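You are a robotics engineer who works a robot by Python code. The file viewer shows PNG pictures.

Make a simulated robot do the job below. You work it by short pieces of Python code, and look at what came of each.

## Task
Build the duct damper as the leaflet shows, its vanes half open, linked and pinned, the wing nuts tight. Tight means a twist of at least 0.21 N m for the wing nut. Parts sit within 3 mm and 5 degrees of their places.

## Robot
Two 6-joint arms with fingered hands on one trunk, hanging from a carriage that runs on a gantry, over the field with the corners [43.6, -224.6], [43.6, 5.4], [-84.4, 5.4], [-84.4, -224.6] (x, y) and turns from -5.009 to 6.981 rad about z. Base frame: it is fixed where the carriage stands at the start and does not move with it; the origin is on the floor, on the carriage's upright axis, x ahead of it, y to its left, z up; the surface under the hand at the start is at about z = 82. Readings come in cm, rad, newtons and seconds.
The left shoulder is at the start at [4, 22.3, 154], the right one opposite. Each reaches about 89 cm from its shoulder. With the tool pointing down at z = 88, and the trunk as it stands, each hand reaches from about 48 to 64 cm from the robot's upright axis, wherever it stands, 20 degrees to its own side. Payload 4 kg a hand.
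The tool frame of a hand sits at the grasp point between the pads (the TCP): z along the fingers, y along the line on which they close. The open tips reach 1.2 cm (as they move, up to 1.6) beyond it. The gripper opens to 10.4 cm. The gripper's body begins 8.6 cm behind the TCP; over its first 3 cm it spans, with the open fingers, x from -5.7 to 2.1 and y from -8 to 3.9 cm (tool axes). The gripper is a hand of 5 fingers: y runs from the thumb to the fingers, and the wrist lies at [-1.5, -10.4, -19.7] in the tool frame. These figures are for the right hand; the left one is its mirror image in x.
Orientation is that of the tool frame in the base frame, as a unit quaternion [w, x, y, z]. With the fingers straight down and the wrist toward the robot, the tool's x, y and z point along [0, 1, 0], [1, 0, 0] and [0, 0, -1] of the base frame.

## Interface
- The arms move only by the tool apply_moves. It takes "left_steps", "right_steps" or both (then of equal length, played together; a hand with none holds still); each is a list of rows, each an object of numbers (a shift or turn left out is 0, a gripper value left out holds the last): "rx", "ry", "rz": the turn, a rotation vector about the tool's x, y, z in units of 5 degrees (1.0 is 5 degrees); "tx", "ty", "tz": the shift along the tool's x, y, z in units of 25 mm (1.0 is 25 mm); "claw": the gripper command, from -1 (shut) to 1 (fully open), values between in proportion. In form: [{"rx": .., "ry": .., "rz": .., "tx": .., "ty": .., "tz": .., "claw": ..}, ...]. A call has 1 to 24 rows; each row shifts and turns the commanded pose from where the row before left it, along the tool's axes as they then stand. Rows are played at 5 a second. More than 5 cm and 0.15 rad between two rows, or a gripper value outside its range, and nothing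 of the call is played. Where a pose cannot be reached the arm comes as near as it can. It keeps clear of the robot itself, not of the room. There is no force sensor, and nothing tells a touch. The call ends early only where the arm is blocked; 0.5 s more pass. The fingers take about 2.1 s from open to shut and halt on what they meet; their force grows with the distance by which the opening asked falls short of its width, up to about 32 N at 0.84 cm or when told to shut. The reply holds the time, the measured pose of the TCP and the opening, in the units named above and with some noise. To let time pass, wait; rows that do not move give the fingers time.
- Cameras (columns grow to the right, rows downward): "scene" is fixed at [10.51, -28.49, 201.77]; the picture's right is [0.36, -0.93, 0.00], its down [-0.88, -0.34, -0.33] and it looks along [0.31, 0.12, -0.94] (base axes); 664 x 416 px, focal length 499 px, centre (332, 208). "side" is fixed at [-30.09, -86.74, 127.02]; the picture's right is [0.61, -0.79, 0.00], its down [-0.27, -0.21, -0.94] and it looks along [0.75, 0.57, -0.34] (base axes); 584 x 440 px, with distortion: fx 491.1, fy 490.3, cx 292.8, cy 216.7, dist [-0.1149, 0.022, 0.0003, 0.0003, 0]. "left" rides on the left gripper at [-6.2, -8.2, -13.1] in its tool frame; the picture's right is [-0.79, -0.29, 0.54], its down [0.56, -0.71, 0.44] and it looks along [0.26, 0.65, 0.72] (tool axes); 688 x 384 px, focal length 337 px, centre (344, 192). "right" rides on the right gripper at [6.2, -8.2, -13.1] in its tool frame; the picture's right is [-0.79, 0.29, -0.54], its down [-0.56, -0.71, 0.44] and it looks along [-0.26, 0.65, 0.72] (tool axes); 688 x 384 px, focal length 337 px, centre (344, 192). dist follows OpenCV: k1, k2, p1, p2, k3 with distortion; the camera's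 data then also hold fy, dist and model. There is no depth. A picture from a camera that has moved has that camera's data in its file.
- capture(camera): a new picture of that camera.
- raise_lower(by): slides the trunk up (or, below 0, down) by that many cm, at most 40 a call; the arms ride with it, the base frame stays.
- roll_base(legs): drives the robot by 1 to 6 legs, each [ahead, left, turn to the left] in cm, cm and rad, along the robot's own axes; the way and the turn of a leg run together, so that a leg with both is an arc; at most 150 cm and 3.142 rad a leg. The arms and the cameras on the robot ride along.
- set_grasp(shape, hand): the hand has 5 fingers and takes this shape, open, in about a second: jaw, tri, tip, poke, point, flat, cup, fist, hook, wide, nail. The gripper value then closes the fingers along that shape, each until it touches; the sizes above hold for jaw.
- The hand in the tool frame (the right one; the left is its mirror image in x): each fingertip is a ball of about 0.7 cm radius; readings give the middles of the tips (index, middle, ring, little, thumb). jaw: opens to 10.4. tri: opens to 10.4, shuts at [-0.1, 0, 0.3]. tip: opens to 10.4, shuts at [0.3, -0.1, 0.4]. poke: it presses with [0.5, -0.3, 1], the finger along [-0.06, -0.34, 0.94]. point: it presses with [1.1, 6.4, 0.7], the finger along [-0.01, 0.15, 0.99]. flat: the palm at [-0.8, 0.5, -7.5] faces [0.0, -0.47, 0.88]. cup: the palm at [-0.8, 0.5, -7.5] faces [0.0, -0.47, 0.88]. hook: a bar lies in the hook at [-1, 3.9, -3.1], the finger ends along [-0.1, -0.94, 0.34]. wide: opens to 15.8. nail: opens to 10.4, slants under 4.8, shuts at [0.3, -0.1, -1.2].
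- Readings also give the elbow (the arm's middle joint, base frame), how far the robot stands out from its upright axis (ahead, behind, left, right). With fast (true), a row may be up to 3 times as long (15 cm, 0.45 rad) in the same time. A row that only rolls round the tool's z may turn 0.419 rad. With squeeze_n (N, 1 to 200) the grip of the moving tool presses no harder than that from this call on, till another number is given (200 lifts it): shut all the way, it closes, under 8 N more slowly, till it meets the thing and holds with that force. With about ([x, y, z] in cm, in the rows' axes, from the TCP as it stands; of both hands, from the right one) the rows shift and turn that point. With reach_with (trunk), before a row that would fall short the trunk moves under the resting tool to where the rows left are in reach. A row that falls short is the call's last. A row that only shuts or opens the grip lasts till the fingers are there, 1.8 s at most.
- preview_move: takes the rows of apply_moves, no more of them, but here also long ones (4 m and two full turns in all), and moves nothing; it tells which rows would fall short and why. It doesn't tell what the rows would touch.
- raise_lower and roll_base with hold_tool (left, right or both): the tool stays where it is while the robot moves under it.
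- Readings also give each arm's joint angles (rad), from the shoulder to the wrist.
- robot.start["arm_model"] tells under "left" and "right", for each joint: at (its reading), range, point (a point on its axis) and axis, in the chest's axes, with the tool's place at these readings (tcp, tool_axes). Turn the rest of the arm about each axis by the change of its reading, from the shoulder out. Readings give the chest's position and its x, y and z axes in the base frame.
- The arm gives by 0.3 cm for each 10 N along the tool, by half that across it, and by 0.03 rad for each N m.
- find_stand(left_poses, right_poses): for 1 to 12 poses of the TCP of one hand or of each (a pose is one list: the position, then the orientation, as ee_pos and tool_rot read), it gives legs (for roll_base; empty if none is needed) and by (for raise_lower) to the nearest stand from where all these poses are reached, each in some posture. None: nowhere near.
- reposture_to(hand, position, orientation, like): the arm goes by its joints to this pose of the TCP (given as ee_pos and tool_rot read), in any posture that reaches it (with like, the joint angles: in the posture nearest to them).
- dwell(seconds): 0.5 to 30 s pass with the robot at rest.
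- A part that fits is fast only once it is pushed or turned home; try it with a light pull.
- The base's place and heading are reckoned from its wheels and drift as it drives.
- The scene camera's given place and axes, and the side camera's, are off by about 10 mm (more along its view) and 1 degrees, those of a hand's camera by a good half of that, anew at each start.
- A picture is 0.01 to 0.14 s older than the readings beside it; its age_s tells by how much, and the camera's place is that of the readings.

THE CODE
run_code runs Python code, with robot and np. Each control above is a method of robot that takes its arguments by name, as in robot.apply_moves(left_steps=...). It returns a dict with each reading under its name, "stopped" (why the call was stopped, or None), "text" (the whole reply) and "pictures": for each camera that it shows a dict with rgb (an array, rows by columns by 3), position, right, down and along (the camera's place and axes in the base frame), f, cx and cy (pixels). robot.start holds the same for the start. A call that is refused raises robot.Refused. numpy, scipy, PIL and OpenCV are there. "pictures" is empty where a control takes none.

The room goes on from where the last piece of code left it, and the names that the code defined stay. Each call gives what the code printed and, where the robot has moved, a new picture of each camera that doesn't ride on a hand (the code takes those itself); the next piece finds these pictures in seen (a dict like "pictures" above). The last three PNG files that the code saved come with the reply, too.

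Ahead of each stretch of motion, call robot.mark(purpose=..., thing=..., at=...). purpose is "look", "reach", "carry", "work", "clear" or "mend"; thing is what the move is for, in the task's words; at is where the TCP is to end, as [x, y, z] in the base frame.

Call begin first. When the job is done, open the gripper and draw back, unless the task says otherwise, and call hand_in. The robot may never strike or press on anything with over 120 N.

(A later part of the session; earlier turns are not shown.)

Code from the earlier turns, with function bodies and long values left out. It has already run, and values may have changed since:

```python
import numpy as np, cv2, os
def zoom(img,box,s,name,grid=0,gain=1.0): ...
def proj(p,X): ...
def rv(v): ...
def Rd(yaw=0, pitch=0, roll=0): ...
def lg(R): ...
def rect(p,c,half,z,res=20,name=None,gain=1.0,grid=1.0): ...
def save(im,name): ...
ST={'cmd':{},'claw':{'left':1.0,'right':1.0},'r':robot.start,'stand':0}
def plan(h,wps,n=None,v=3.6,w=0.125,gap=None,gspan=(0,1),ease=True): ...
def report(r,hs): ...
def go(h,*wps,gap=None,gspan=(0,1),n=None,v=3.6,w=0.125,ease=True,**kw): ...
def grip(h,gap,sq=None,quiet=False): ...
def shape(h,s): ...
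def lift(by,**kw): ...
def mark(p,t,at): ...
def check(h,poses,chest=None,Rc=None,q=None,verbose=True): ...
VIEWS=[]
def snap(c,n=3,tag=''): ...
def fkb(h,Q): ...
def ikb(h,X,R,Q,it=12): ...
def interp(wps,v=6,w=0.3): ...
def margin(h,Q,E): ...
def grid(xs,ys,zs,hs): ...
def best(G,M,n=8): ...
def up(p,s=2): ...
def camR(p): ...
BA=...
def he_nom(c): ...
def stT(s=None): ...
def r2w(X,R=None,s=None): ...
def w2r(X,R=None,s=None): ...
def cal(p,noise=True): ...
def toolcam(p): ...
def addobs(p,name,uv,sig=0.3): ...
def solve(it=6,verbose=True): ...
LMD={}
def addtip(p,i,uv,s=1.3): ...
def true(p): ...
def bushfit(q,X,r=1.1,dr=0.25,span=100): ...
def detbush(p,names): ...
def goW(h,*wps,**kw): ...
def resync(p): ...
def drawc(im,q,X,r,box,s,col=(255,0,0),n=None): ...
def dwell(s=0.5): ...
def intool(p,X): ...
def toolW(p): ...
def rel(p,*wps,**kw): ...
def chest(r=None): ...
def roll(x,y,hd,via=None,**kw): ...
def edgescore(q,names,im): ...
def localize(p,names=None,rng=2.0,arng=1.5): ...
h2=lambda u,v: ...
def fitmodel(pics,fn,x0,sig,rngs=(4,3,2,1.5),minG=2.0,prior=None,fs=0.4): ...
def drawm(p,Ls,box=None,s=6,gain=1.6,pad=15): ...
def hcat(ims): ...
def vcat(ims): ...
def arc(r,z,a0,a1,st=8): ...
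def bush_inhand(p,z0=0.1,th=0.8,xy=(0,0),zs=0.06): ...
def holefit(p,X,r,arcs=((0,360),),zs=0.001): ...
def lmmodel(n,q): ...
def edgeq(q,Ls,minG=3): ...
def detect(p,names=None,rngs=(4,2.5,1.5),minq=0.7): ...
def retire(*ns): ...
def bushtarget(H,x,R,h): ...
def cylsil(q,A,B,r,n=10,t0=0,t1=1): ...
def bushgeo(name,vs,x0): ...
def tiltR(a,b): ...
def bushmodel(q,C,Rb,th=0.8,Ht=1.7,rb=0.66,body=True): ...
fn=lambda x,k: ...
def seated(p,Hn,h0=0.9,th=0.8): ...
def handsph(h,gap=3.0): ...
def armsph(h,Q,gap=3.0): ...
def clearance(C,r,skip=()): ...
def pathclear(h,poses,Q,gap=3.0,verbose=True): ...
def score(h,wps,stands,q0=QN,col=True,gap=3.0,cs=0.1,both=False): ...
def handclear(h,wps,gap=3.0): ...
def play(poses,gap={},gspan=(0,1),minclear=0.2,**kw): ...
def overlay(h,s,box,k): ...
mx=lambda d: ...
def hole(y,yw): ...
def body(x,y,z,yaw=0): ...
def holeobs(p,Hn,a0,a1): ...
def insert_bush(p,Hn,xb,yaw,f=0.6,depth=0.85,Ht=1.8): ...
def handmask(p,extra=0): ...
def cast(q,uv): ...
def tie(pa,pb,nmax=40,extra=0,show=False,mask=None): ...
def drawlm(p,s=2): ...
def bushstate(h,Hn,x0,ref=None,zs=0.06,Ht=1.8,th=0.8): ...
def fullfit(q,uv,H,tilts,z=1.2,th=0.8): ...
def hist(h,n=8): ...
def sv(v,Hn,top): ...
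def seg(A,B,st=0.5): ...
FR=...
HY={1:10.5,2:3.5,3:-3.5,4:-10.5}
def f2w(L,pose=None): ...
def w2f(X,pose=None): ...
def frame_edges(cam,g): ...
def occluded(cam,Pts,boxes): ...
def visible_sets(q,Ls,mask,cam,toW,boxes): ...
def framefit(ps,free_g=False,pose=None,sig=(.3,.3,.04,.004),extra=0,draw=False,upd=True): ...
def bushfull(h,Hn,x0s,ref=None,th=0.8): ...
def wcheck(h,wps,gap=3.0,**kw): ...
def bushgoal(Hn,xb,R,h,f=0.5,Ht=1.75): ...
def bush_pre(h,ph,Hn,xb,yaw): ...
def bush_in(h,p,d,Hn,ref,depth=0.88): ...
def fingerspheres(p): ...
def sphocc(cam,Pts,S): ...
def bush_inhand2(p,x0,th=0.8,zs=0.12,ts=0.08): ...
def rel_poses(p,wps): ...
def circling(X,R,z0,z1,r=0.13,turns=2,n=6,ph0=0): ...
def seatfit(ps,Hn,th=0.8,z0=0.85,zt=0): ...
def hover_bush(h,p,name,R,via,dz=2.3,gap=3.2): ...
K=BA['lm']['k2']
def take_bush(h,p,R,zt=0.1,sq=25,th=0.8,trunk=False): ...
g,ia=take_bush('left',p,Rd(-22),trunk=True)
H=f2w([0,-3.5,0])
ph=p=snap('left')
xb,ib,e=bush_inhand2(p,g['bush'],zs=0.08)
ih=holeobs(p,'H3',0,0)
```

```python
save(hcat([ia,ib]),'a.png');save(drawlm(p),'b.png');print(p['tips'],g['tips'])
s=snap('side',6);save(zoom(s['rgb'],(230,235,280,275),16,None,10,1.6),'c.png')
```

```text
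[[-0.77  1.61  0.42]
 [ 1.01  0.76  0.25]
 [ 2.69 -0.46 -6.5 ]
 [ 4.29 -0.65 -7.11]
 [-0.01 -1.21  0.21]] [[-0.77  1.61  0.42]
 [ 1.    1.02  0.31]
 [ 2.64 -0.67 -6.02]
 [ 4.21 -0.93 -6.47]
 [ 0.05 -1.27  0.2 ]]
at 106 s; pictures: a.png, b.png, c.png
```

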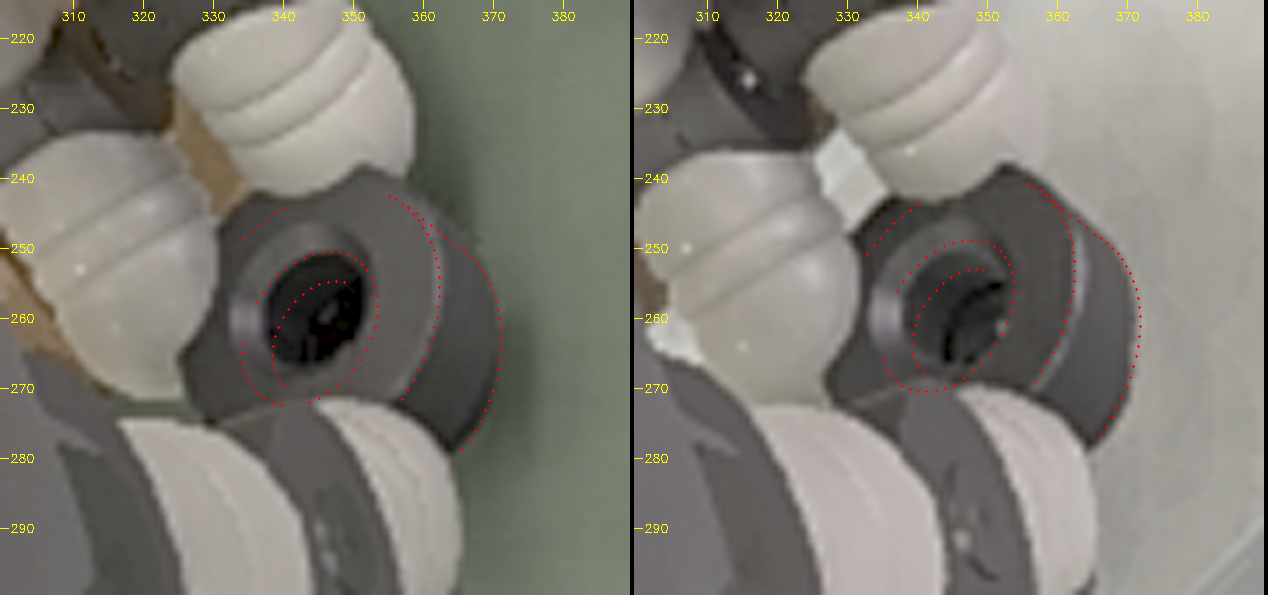

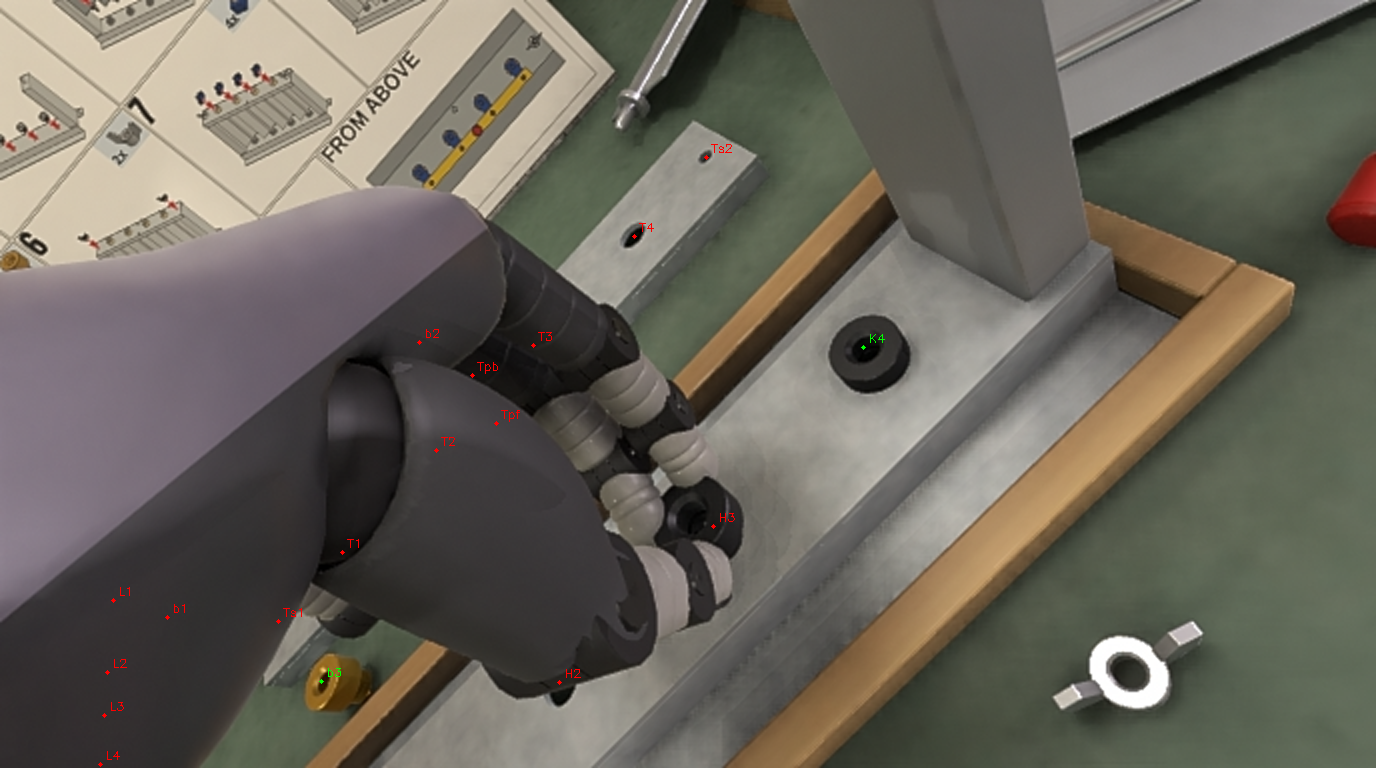

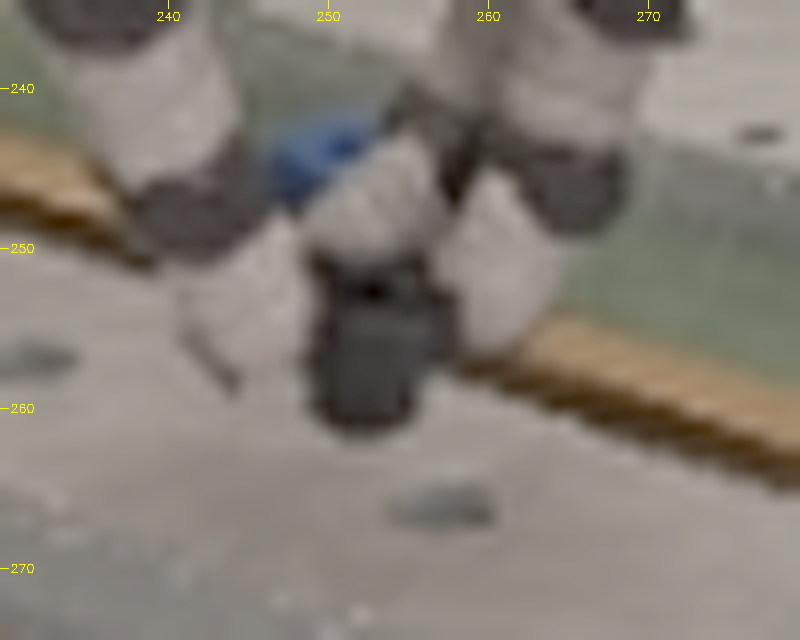

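```python
lib=r'''
def bush_best(p,z0,th=0.8,zs=0.08):
    res=[bush_inhand2(p,[dx,dy,z0,0,0],zs=zs,th=th,ts=0.07) for dx in(-0.15,0.1) for dy in(0,0.2,0.4)]
    x,im,e=max(res,key=lambda r:r[2]);print('in hand',x[:3],np.degrees(x[3:]),'q %.2f'%e);return x,im
def side_cal(s,Hn):
    """side picture with its principal point nudged so that hole Hn falls where it shows"""
    q=cal(s);H=f2w([0,HY[Hn],0]);fn=lambda x,k:[arc(0.7,0,0,345,15)+H+x[0]*q['right']+x[1]*q['down']]
    x,sd,e=fitmodel([q],fn,[0,0],[.2,.2],rngs=(1.5,1.5),minG=1.0);d=proj(q,H+x[0]*q['right']+x[1]*q['down'])-proj(q,H);return d
'''
open('lib14.py','w').write(lib); exec(lib)
xg,ia=bush_best(g,0.22);xb,ib=bush_best(p,0.2)
framefit([p],upd=False)
for n in(2,3): print(side_cal(s,n))
qs=cal(s);Xw,Rw=toolW(p)
def sidebush(x,Xw,Rw,qs,rb=0.64,Ht=1.7):
    C=Xw+Rw@x[:3];Rb=Rw@rv([x[3],x[4],0]);v=Rb.T@(qs['position']-C);a=np.degrees(np.arctan2(v[1],v[0]))
    return [arc(rb-0.03,Ht,a-75,a+75,15)@Rb.T+C]+cylsil(qs,C+Rb[:,2]*1.15,C+Rb[:,2]*(Ht-.1),rb,4)
fn=lambda x,k:sidebush(xb,Xw+x[0]*qs['right']+x[1]*qs['down'],Rw,qs)
x,sd,e=fitmodel([qs],fn,[0,0],[.3,.3],rngs=(2,1.5));print('side says off by',x,sd)
save(hcat([ia,ib,drawm(qs,sidebush(xb,Xw,Rw,qs)+[arc(.7,0,0,345,15)+f2w([0,-3.5,0])],s=20,pad=6)]),'a.png')
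```

```text
in hand [-0.14  0.34  0.12] [1.2  4.88] q 0.72
in hand [-0.15  0.36  0.15] [4.5  3.28] q 0.74
frame [ 35.32 -26.06  84.31] 0.21 deg sd [0.03 0.02 0.03] rms 0.31 q [np.float64(0.9)]
[0.06 0.85]
[0.05 0.85]
side says off by [-0.  0.] [0.04 0.04]
at 106 s; pictures: a.png
```

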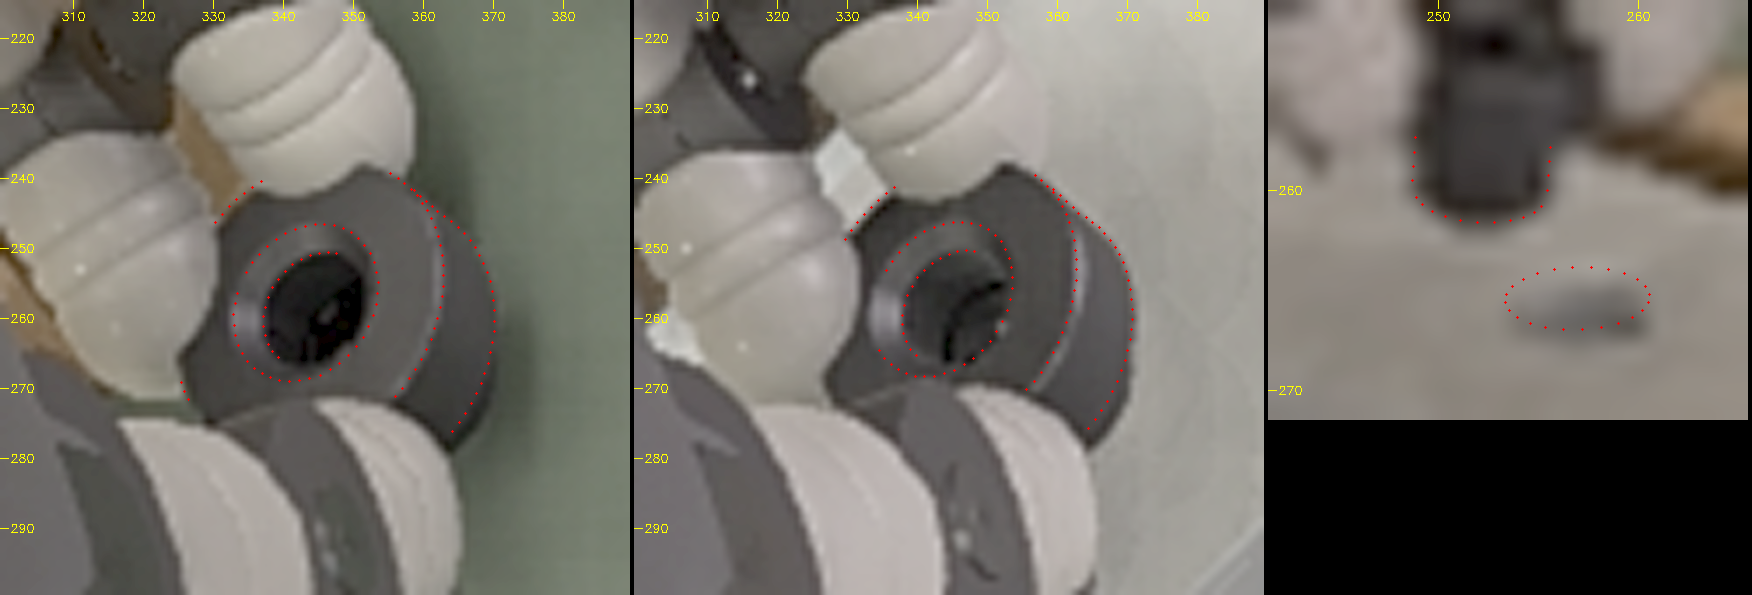

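```python
def seen_frame(p): return framefit([p],upd=False,sig=(.2,.2,.015,.0015))
def bush_place(h,ph,Hn,xb,yaw,zt=0,th=0.8,Ht=1.7,depth=0.6):
    tb=xb[3:]*0.8;R=Rd(yaw)@rv([-tb[0],-tb[1],0]);bt=xb[:3]+rv([tb[0],tb[1],0])@[0,0,Ht]
    X=f2w([0,HY[Hn],zt],seen_frame(ph))-R@bt
    rel(ph,(X+[0,0,0.9],R),X+[0,0,0.2],v=1.2,quiet=True)
    p=snap(h);detect(p);tie(ph,p);solve(2,0);fp=seen_frame(p)
    X=f2w([0,HY[Hn],zt],fp)-R@bt;print('to go',X+[0,0,.2]-toolW(p)[0])
    wps=[(X+[0,0,.1],R),(X+[0,0,-0.02],R)]+circling(X,R,-0.08,-0.35,r=0.12)+[(X+[0,0,-depth],R)]
    play({h:rel_poses(p,wps)})
    p2=snap(h);detect(p2);tie(ph,p2);solve(2,0);x,im,e=bush_inhand2(p2,xb,zs=0.06,th=th);Xw,Rw=toolW(p2);top=Xw+Rw@x[:3]-f2w([0,HY[Hn],zt]);ax=Rw@rv([x[3],x[4],0])@[0,0,1]
    print('in hand',x[:3],np.degrees(x[3:]),'q %.2f'%e,'top',top,'axis',ax,'tool-cmd',w2r(Xw)-p2['cmd'][0]);p2['bush']=x;p2['top']=top;p2['ax']=ax
    s=snap('side');u,w=proj(cal(s),f2w([0,HY[Hn],zt])).astype(int)
    save(hcat([im,zoom(s['rgb'],(u-15,w-18,u+15,w+10),20,None,10,1.8)]),'a.png');return p2
FR['holes']={2}
mark('work','black bush',f2w([0,-3.5,1.2]))
p=bush_place('left',ph,3,xb,-15)
```

```text
frame [ 35.32 -26.04  84.35] 0.08 deg sd [0.02 0.01 0.01] rms 0.33 q [np.float64(0.86)]
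frame [ 35.35 -26.05  84.36] 0.07 deg sd [0.01 0.01 0.01] rms 0.34 q [np.float64(0.82)]
to go [-0.05  0.07 -0.12]
left clearance 0.62 row 14 sphere 8 sill
left t=110.0 pos [ 35.06 -29.22  85.53] err [ 0.11 -0.07  0.13] rot err(deg) [-0.24 -0.63  0.2 ] gap 1.15 
in hand [-0.2   0.38  0.1 ] [4.46 1.79] q 0.84 top [-0.01  0.03  1.07] axis [-0.02 -0.01 -1.  ] tool-cmd [ 0.12 -0.03  0.1 ]
at 110 s; pictures: scene, side, a.png
```

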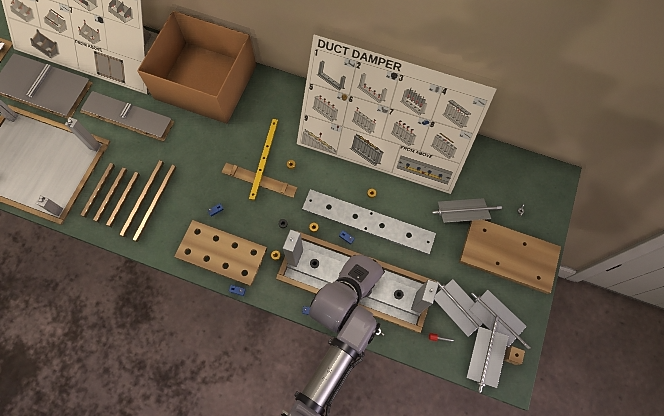

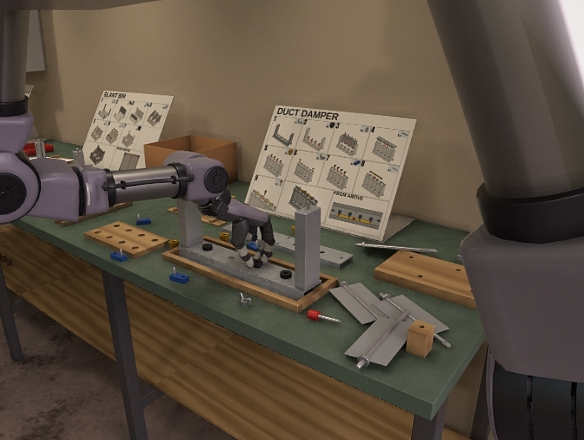

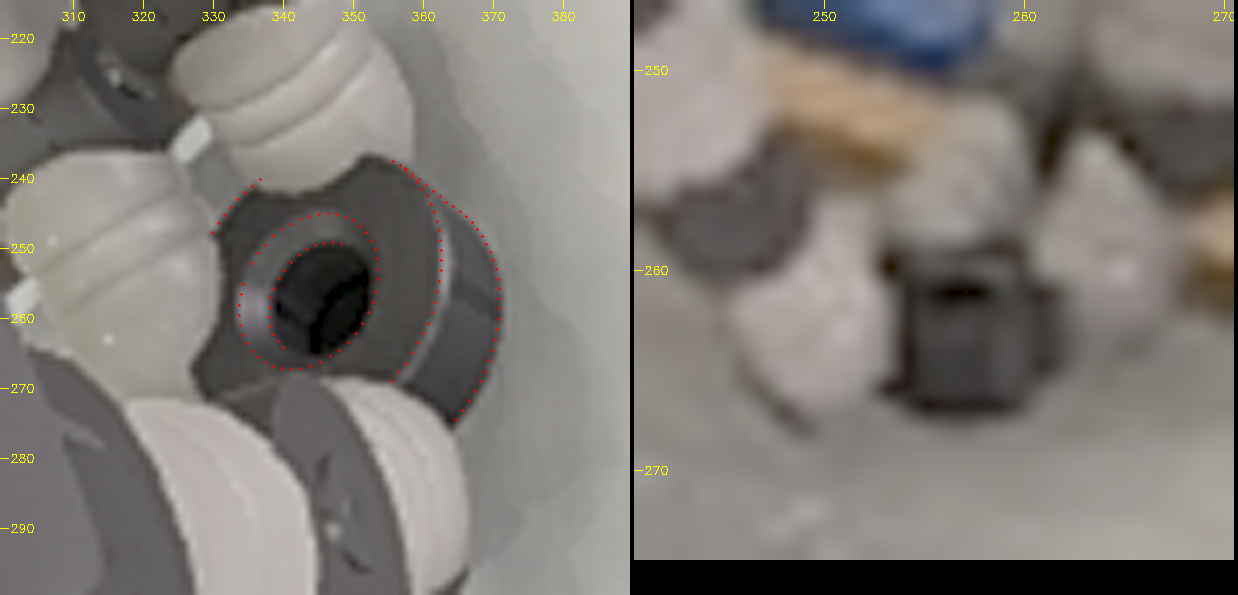

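```python
def release(h,dx=(0.06,0,0.03),g1=2.2):
    X,R=ST['cmd'][h];play({h:[(X+dx,R)]*2},squeeze_n=3,quiet=True);grip(h,g1,quiet=True)
mark('clear','black bush',f2w([0,-3.5,4]))
release('left')
X,R=ST['cmd']['left']
go('left',X+[0,0,0.4],X+[-0.4,0.8,3.0],gap=3.2,gspan=(0,0.4),v=1.6)
p=snap('left');tie(ph,p);detect(p);solve(2,0);a=seatfit([p],3)
retire('H3');BA['lm']['K3']=f2w([0.0,-3.5,.8]);LMD['K3']=(0.4,1,None);print(detect(p,['K3']));save(a,'a.png')
```

```text
left clearance 0.65 row 0 sphere 8 sill
left t=113.8 pos [ 34.62 -28.37  88.43] err [ 0.01 -0.02  0.  ] rot err(deg) [-0.06 -0.49  0.2 ] gap 3.18 
top [ 0.08 -0.    0.68] tilt [ 0.44 -0.36] sd [0.03 0.01 0.05] [0.84 0.74]
['K3']
at 114 s; pictures: scene, side, a.png
```

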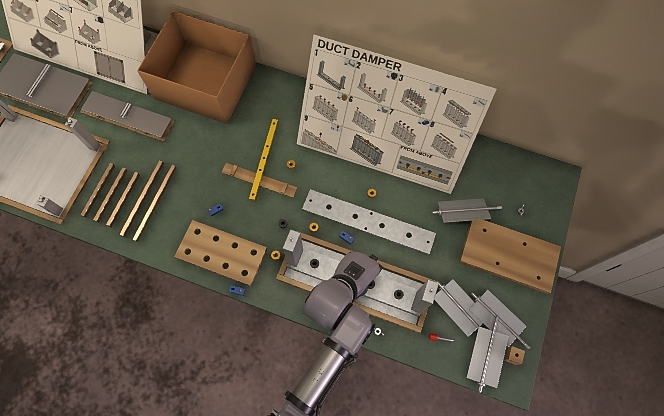

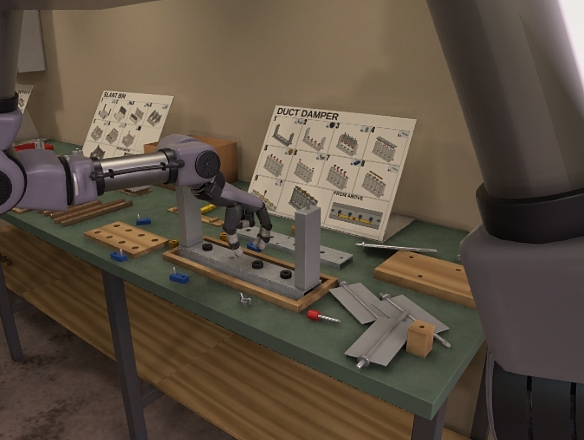

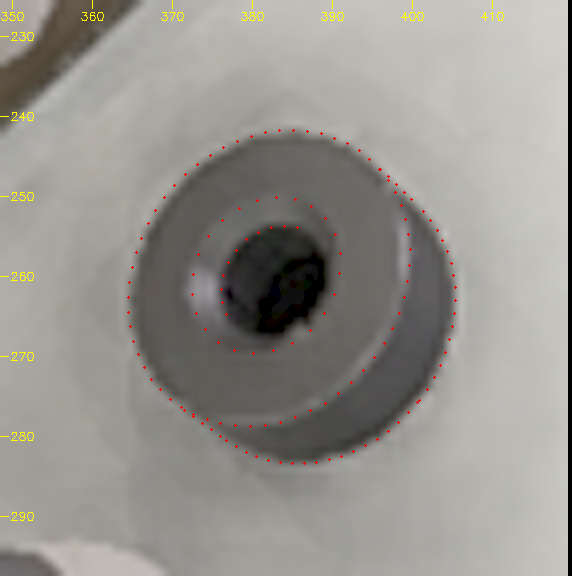

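```python
K=BA['lm']['k3'];mark('reach','black bush',K)
p=hover_bush('left',p,'k3',Rd(-28),[(np.array([36,-25,100]),Rd(-18)),np.array([40,-16,104]),(np.array([42.5,-3.5,103]),Rd(-28))])
save(drawlm(p),'b.png')
assert np.linalg.norm(p['K']-BA['lm']['k3'])<0.2
g,ia=take_bush('left',p,Rd(-28),zt=0.0);retire('k3')
xg,ia=bush_best(g,g['zk'][2]-0.05)
H=f2w([0,3.5,0]);mark('carry','black bush',H+[0,0,1])
rel(g,toolW(g)[0]+[0,0.3,3],np.array([42,-4,103.5]),(np.array([38,-18,104]),Rd(-12)),np.array([35,-23,99]),(H+[-1.7,0.5,4.0],Rd(-10)))
ph=p=snap('left');print(detect(p));solve(2,0)
xb,ib=bush_best(p,xg[2]);save(hcat([ia,ib]),'a.png')
```

```text
left t=117.7 pos [42.35 -4.63 86.42] err [-0.01 -0.08  0.23] rot err(deg) [-0.2  -0.35 -0.12] gap 3.18 
['L4', 'k3', 'b3'] bush off by [ 0.03 -0.01  0.  ] (np.float64(1.0731514370193853), 0.005932469310359845, 2.9436557292938232)
to go [ 0.06  0.19 -2.61]
gap 1.38 stood at [-0.11  0.1  -0.11] fit [-0.12  0.3  -0.17] [ 1.88 -0.01] q 0.81
in hand [-0.14  0.28 -0.2 ] [1.69 0.66] q 0.80
left max err 0.74 margins [0.48 0.81 0.37 1.35 0.94 2.08] min|q5| 0.40 max dq 0.40 end [-0.36  0.41  0.    1.85  0.3  -0.84  0.15]
Traceback (most recent call last):
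  File "code77", line 9, in <module>
    rel(g,toolW(g)[0]+[0,0.3,3],np.array([42,-4,103.5]),(np.array([38,-18,104]),Rd(-12)),np.array([35,-23,99]),(H+[-1.7,0.5,4.0],Rd(-10)))
    ~~~^^^^^^^^^^^^^^^^^^^^^^^^^^^^^^^^^^^^^^^^^^^^^^^^^^^^^^^^^^^^^^^^^^^^^^^^^^^^^^^^^^^^^^^^^^^^^^^^^^^^^^^^^^^^^^^^^^^^^^^^^^^^^^^^^^^
RuntimeError: not reachable by my model; nothing moved
at 120 s; pictures: scene, side, b.png
```

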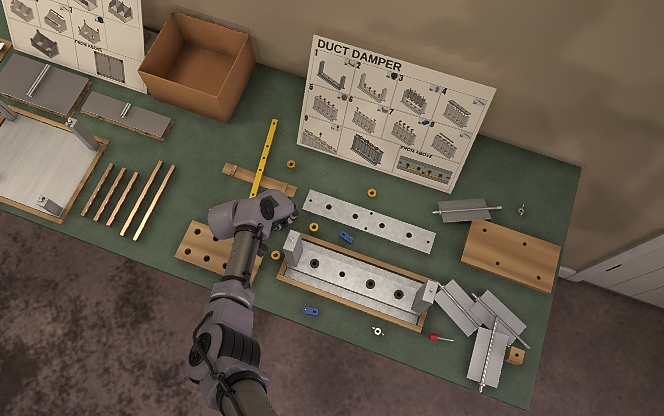

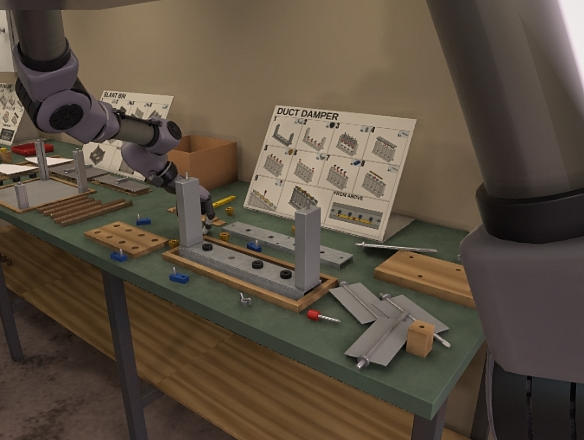

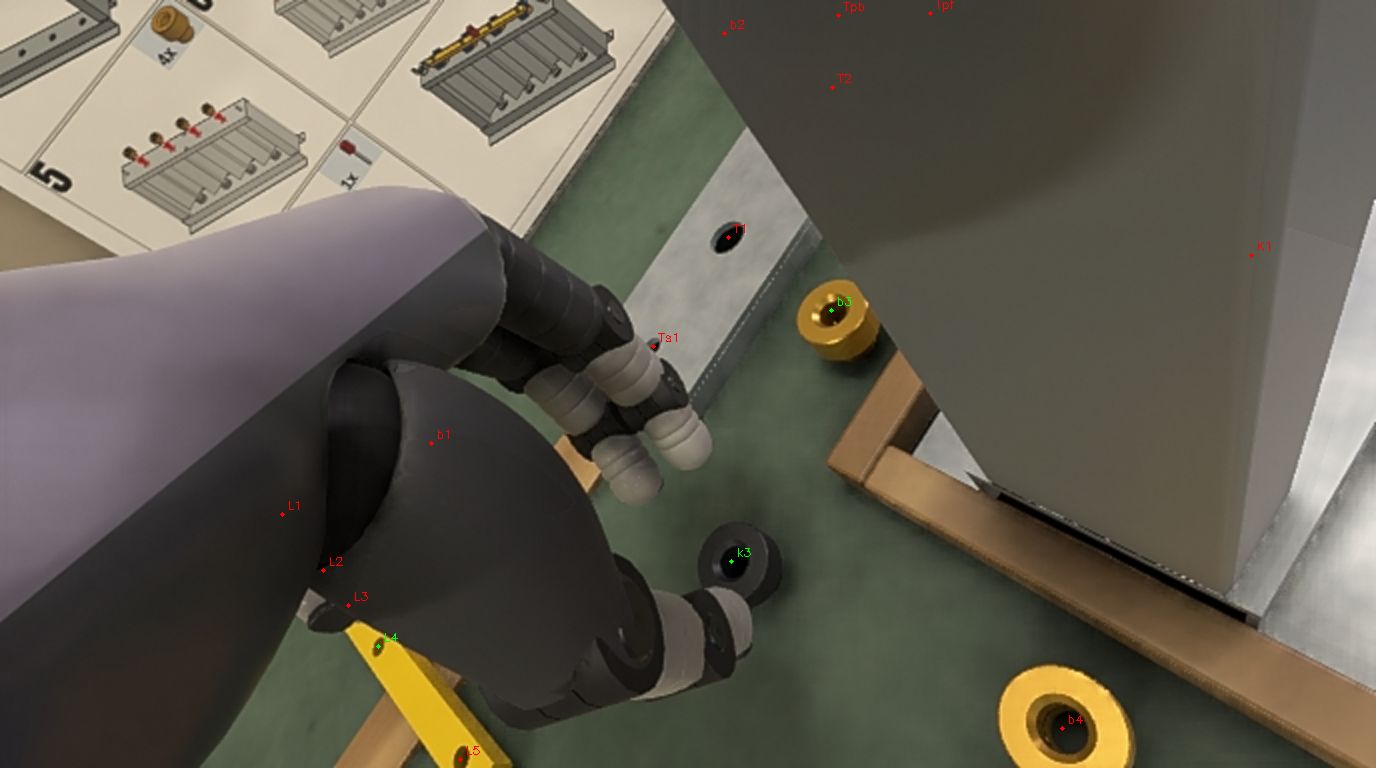

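```python
X0=toolW(g)[0]
def tryp(h,wps,gap=1.5):
    out=[];R=None
    for x in wps:
        X,R2=x if isinstance(x,tuple) and len(x)==2 else (x,None);out.append((w2r(X),None if R2 is None else w2r(X,R2)[1]))
    ps=plan(h,out);Q,E=check(h,ps,verbose=False);m=margin(h,Q,E)
    print('margin %.2f at row %d'%(m.min(),m.argmin()),Q[m.argmin()],'dq %.2f'%np.abs(np.diff(Q,axis=0)).max(),end=' ');pathclear(h,ps,Q,gap);return Q
for top in [(np.array([42,-4,103.5]),Rd(-28)),(np.array([46,-5,103]),Rd(-20)),(np.array([48,-8,103]),Rd(-15))]:
    tryp('left',[X0+[0,0.3,3],(np.array([top[0][0],-4,97]),Rd(-25)),top,(np.array([41,-19,104]),Rd(-12)),np.array([35,-23,99]),(H+[-1.7,0.5,4.0],Rd(-10))])
```

```text
margin 0.06 at row 6 [-0.47  1.39  0.    1.78  1.33 -0.5  -0.06] dq 0.32 left clearance 2.17 row 0 sphere 33 postL
margin 0.37 at row 6 [-0.16  1.08  0.    1.71  1.08 -0.83 -0.03] dq 0.21 left clearance 2.17 row 0 sphere 33 postL
margin 0.37 at row 12 [-0.37  0.61  0.    2.14  0.37 -1.06  0.33] dq 0.27 left clearance 2.17 row 0 sphere 33 postL
at 120 s; pictures: none, as the robot has not moved
```

```python
rel(g,X0+[0,0.3,3],(np.array([46,-4,97]),Rd(-25)),(np.array([46,-6,103]),Rd(-20)),(np.array([41,-19,104]),Rd(-12)),np.array([35,-23,99]),(H+[-1.7,0.5,4.0],Rd(-10)))
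ph=p=snap('left');print(detect(p));solve(2,0)
xb,ib=bush_best(p,xg[2]+0.03);save(hcat([ia,ib]),'b.png')
assert edgeq is not None and abs(xb[3])<0.12 and abs(xb[4])<0.12
FR['holes']=set()
mark('work','black bush',f2w([0,3.5,1.2]))
p=bush_place('left',ph,2,xb,-10,depth=0.5)
```

```text
left t=124.3 pos [ 33.63 -21.93  88.46] err [-0.07  0.11  0.15] rot err(deg) [-0.07 -0.06 -0.  ] gap 1.18 
['b2', 'K4', 'K3']
in hand [-0.02  0.42 -0.15] [ 3.69 -1.78] q 0.69
frame [ 35.37 -26.    84.35] 0.10 deg sd [0.01 0.02 0.01] rms 0.37 q [np.float64(0.65)]
frame [ 35.35 -25.93  84.35] 0.04 deg sd [0.01 0.02 0.01] rms 0.43 q [np.float64(0.53)]
to go [-0.01  0.05 -0.1 ]
left clearance 0.60 row 14 sphere 8 sill
left t=128.8 pos [ 34.96 -22.34  85.57] err [ 0.02 -0.13  0.2 ] rot err(deg) [ 0.03 -0.27 -0.32] gap 1.18 
in hand [-0.09  0.42 -0.16] [ 2.63 -1.78] q 0.70 top [0.05 0.   1.28] axis [ 0.01 -0.01 -1.  ] tool-cmd [ 0.15 -0.09  0.08]
at 129 s; pictures: scene, side, b.png, a.png
```

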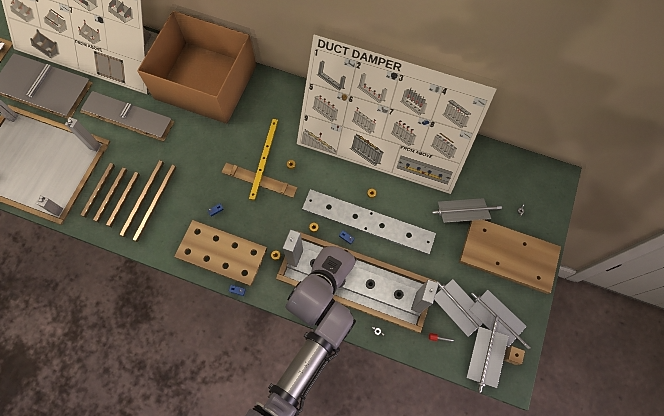

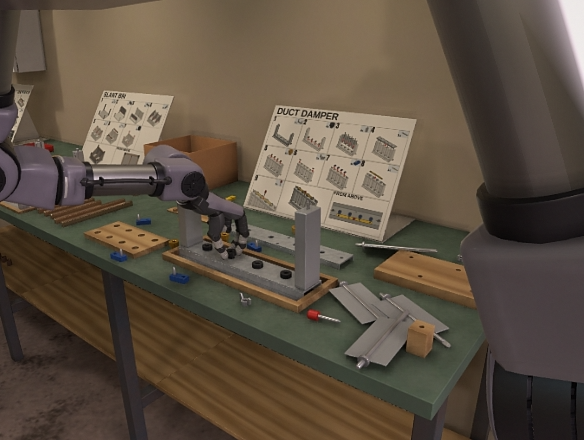

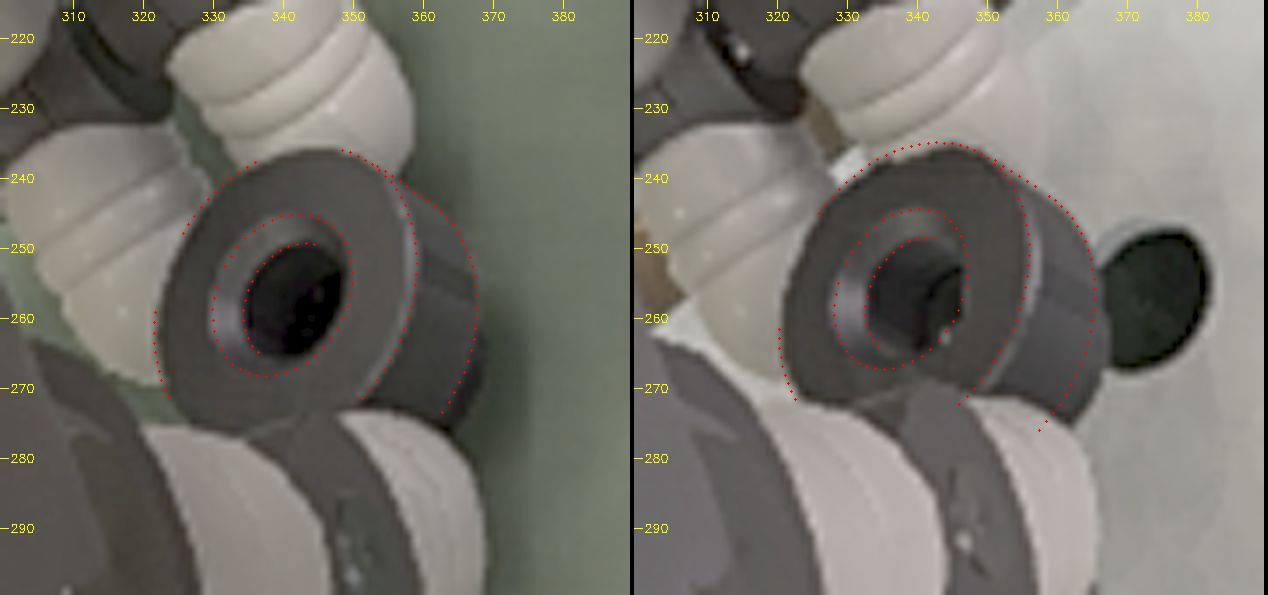

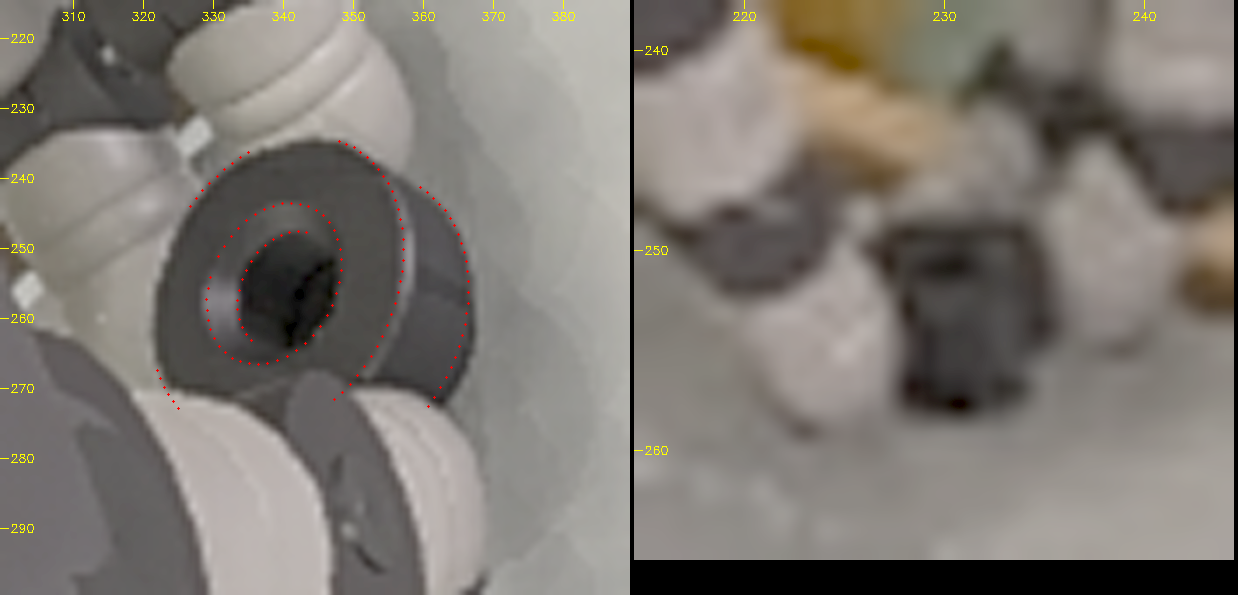

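```python
mark('clear','black bush',f2w([0,3.5,5]))
release('left',(0.1,-0.03,0.03),2.3)
X,R=ST['cmd']['left']
go('left',X+[0,0,0.4],X+[-0.6,0.6,4.5],gap=3.2,gspan=(0,0.3),v=1.8)
p=snap('left');tie(ph,p);print(detect(p));solve(2,0);a=seatfit([p],2)
retire('H2');BA['lm']['K2']=f2w([0.0,3.5,.8]);LMD['K2']=(0.4,1,None);print(detect(p,['K2']));solve(2,2)
for n in('K1','K2','K3','K4'): print(n,w2f(BA['lm'][n]))
save(drawlm(p),'a.png')
sc=snap('scene',8);sd_=snap('side',8)
rect(cal(sc),(43,-55),(26,19),83,26,'b.png',1.2,2);
```

```text
left clearance 0.63 row 0 sphere 8 sill
left t=132.5 pos [ 34.43 -21.57  89.98] err [-0.01  0.07  0.08] rot err(deg) [ 0.12 -0.19 -0.32] gap 3.36 
['b2', 'K4', 'K3']
top [0.08 0.03 0.6 ] tilt [ 0.18 -1.04] sd [0.03 0.01 0.06] [0.97 0.8 ]
['K2']
n 751 median px 0.10 view rms [0.05 0.04 0.05] [0.04 0.05 0.07]
outliers [((80, 'f77_561_107'), [4.0, 3.0]), ((72, 'f62_470_148'), [4.0, -1.5]), ((74, 'f62_375_187'), [-2.8, 2.9]), ((72, 'f62_495_140'), [3.6, -1.7]), ((70, 'f62_470_148'), [-3.0, 1.0]), ((57, 'f54_532_144'), [2.4, -1.0])]
left [ 0.13 -0.14  0.13] [-0.1  -0.29 -0.23] sd [0.05 0.05 0.08] [0.08 0.08 0.07]
right [0.02 0.38 0.06] [ 0.37  0.04 -0.34] sd [0.06 0.06 0.09] [0.09 0.09 0.08]
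scene [-0.06 -0.29  1.14] [0.3  0.55 0.23] sd [0.35 0.4  0.14] [0.19 0.16 0.1 ]
side [0.84 0.98 0.77] [-0.22  0.34  0.07] sd [0.3  0.31 0.18] [0.17 0.15 0.1 ]
tips [[0.5, -1.5], [-0.0, 0.7], [0.5, -1.1], [0.3, -0.6], [-0.4, 2.4]]
K1 [-0.01 10.52  0.9 ]
K2 [-0.02  3.49  0.79]
K3 [ 0.11 -3.52  0.65]
K4 [  0.16 -10.52   0.57]
at 133 s; pictures: scene, side, a.png, b.png
```

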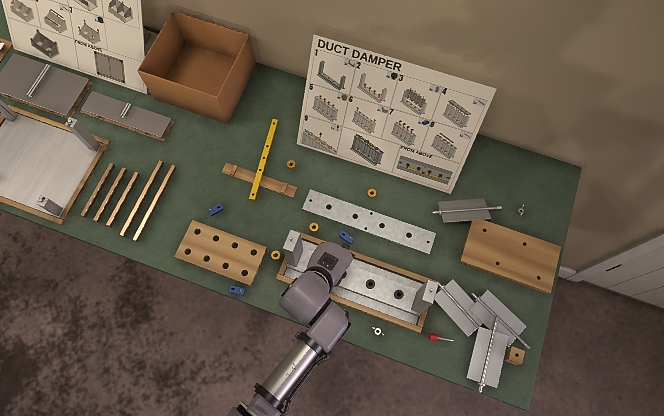

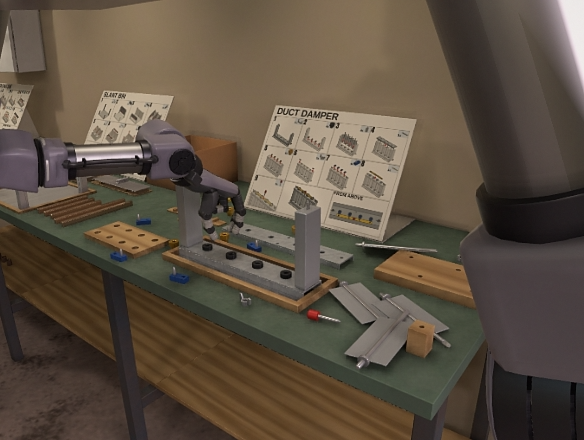

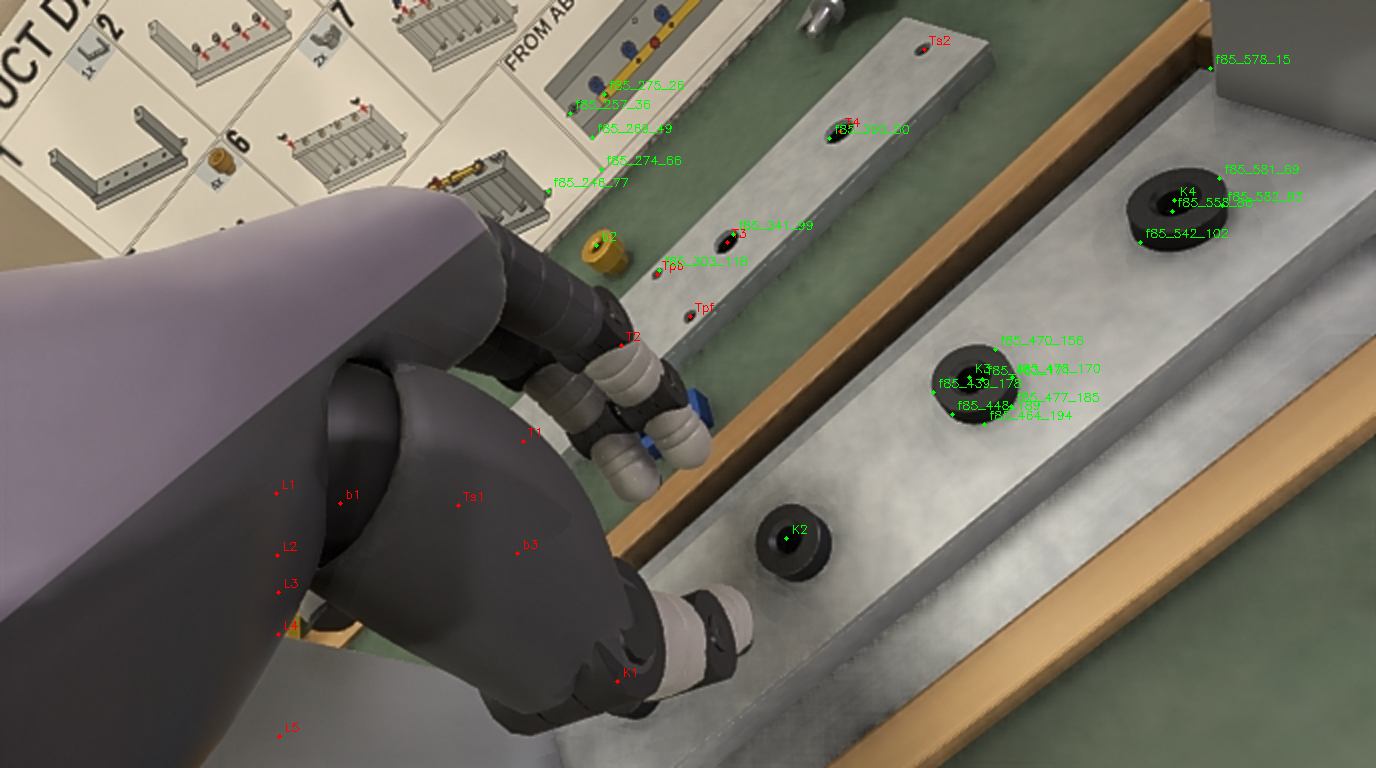

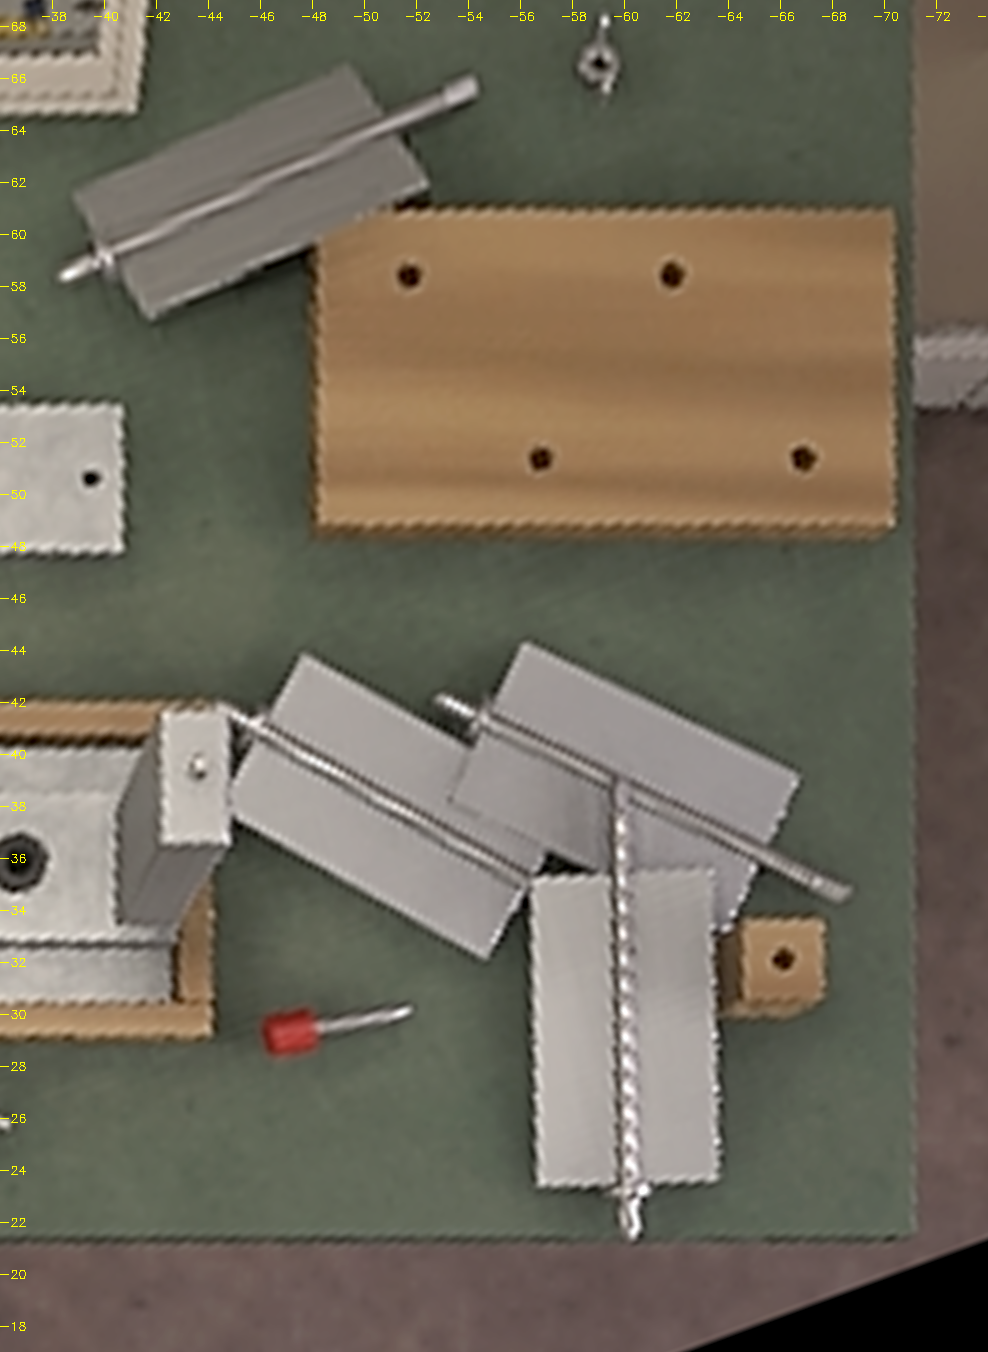

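```python
def droptemp(keep=()):
    for k in [k for k in BA['obs'] if k[1][0]=='f' and k[0] not in keep]: del BA['obs'][k]
    used={k[1] for k in BA['obs']}
    for n in [n for n in BA['lm'] if n[0]=='f' and n not in used]: del BA['lm'][n];BA['prior'].pop(n,None)
droptemp()
BA['prior']['H2']=(84.32,0.02)
for i in(1,2,3,4): BA['cons']+=[('z','K%d'%i,'H%d'%i,0.88,0.015),('d','K%d'%i,'H%d'%i,0.88,0.02)]
solve(5,2)
for n in('H1','H2','H3','H4','K1','K2','K3','K4','T1','B1','R1','b1','b3'): print(n,BA['lm'][n],end='; ')
FR['pose']=np.r_[np.mean([BA['lm']['H%d'%i] for i in(1,2,3,4)],0)+[0,0,.08],0];print(FR['pose'])
print([(v['id'],v['cam'],v['t']) for v in VIEWS if v['cam']=='left'])
save(zoom(VIEWS[45]['rgb'],(360,110,460,255),8,None,10,1.3),'a.png');save(zoom(VIEWS[47]['rgb'],(400,0,688,175),4,None,10,1.3),'b.png')
v=[v for v in VIEWS if v['cam']=='left' and abs(v['t']-77.0)<.1][0];VT=v;save(zoom(v['rgb'],(295,0,400,200),6,None,10,1.3),'c.png')
```

```text
n 296 median px 0.09 view rms [0.05 0.04 0.04] [0.04 0.06 0.06]
outliers []
left [ 0.1  -0.17 -0.13] [-0.07 -0.28 -0.25] sd [0.05 0.05 0.07] [0.09 0.09 0.08]
right [ 0.05  0.38 -0.21] [ 0.37  0.06 -0.34] sd [0.06 0.06 0.07] [0.09 0.09 0.08]
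scene [-0.25 -0.31  0.86] [0.27 0.6  0.24] sd [0.35 0.4  0.14] [0.19 0.16 0.1 ]
side [0.72 0.81 0.53] [-0.22  0.34  0.1 ] sd [0.3  0.3  0.18] [0.17 0.15 0.1 ]
tips [[1.0, -1.1], [0.9, 0.8], [-0.1, -0.9], [-0.7, -0.7], [-0.1, 0.7]]
H1 [ 35.33 -15.56  84.32]; H2 [ 35.32 -22.56  84.32]; H3 [ 35.33 -29.56  84.31]; H4 [ 35.34 -36.56  84.31]; K1 [ 35.37 -15.57  85.2 ]; K2 [ 35.3 -22.5  85.2]; K3 [ 35.34 -29.57  85.2 ]; K4 [ 35.34 -36.56  85.19]; T1 [ 50.33 -13.54  83.44]; B1 [ 57.86 -51.54  84.14]; R1 [33.02 14.46 83.32]; b1 [57.7  -0.4  84.16]; b3 [ 43.94 -12.    84.16]; [ 35.33 -26.06  84.39   0.  ]
[(4, 'left', 3.3), (6, 'left', 8.9), (7, 'left', 10.4), (10, 'left', 11.8), (12, 'left', 11.8), (14, 'left', 13.0), (15, 'left', 13.5), (16, 'left', 15.2), (17, 'left', 16.5), (18, 'left', 19.0), (45, 'left', 56.5), (47, 'left', 58.7), (48, 'left', 61.0), (50, 'left', 61.8), (52, 'left', 63.3), (54, 'left', 66.4), (56, 'left', 67.9), (57, 'left', 70.2), (59, 'left', 73.3), (60, 'left', 77.0), (61, 'left', 78.8), (62, 'left', 83.9), (63, 'left', 85.3), (64, 'left', 86.8), (66, 'left', 87.9), (68, 'left', 91.2), (70, 'left', 92.2), (72, 'left', 93.3), (74, 'left', 94.6), (75, 'left', 98.7), (76, 'left', 101.6), (77, 'left', 105.7), (79, 'left', 106.7), (80, 'left', 110.0), (82, 'left', 113.8), (83, 'left', 117.7), (84, 'left', 120.3), (85, 'left', 124.3), (86, 'left', 125.5), (87, 'left', 128.8), (89, 'left', 132.5)]
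at 133 s; pictures: a.png, b.png, c.png
```

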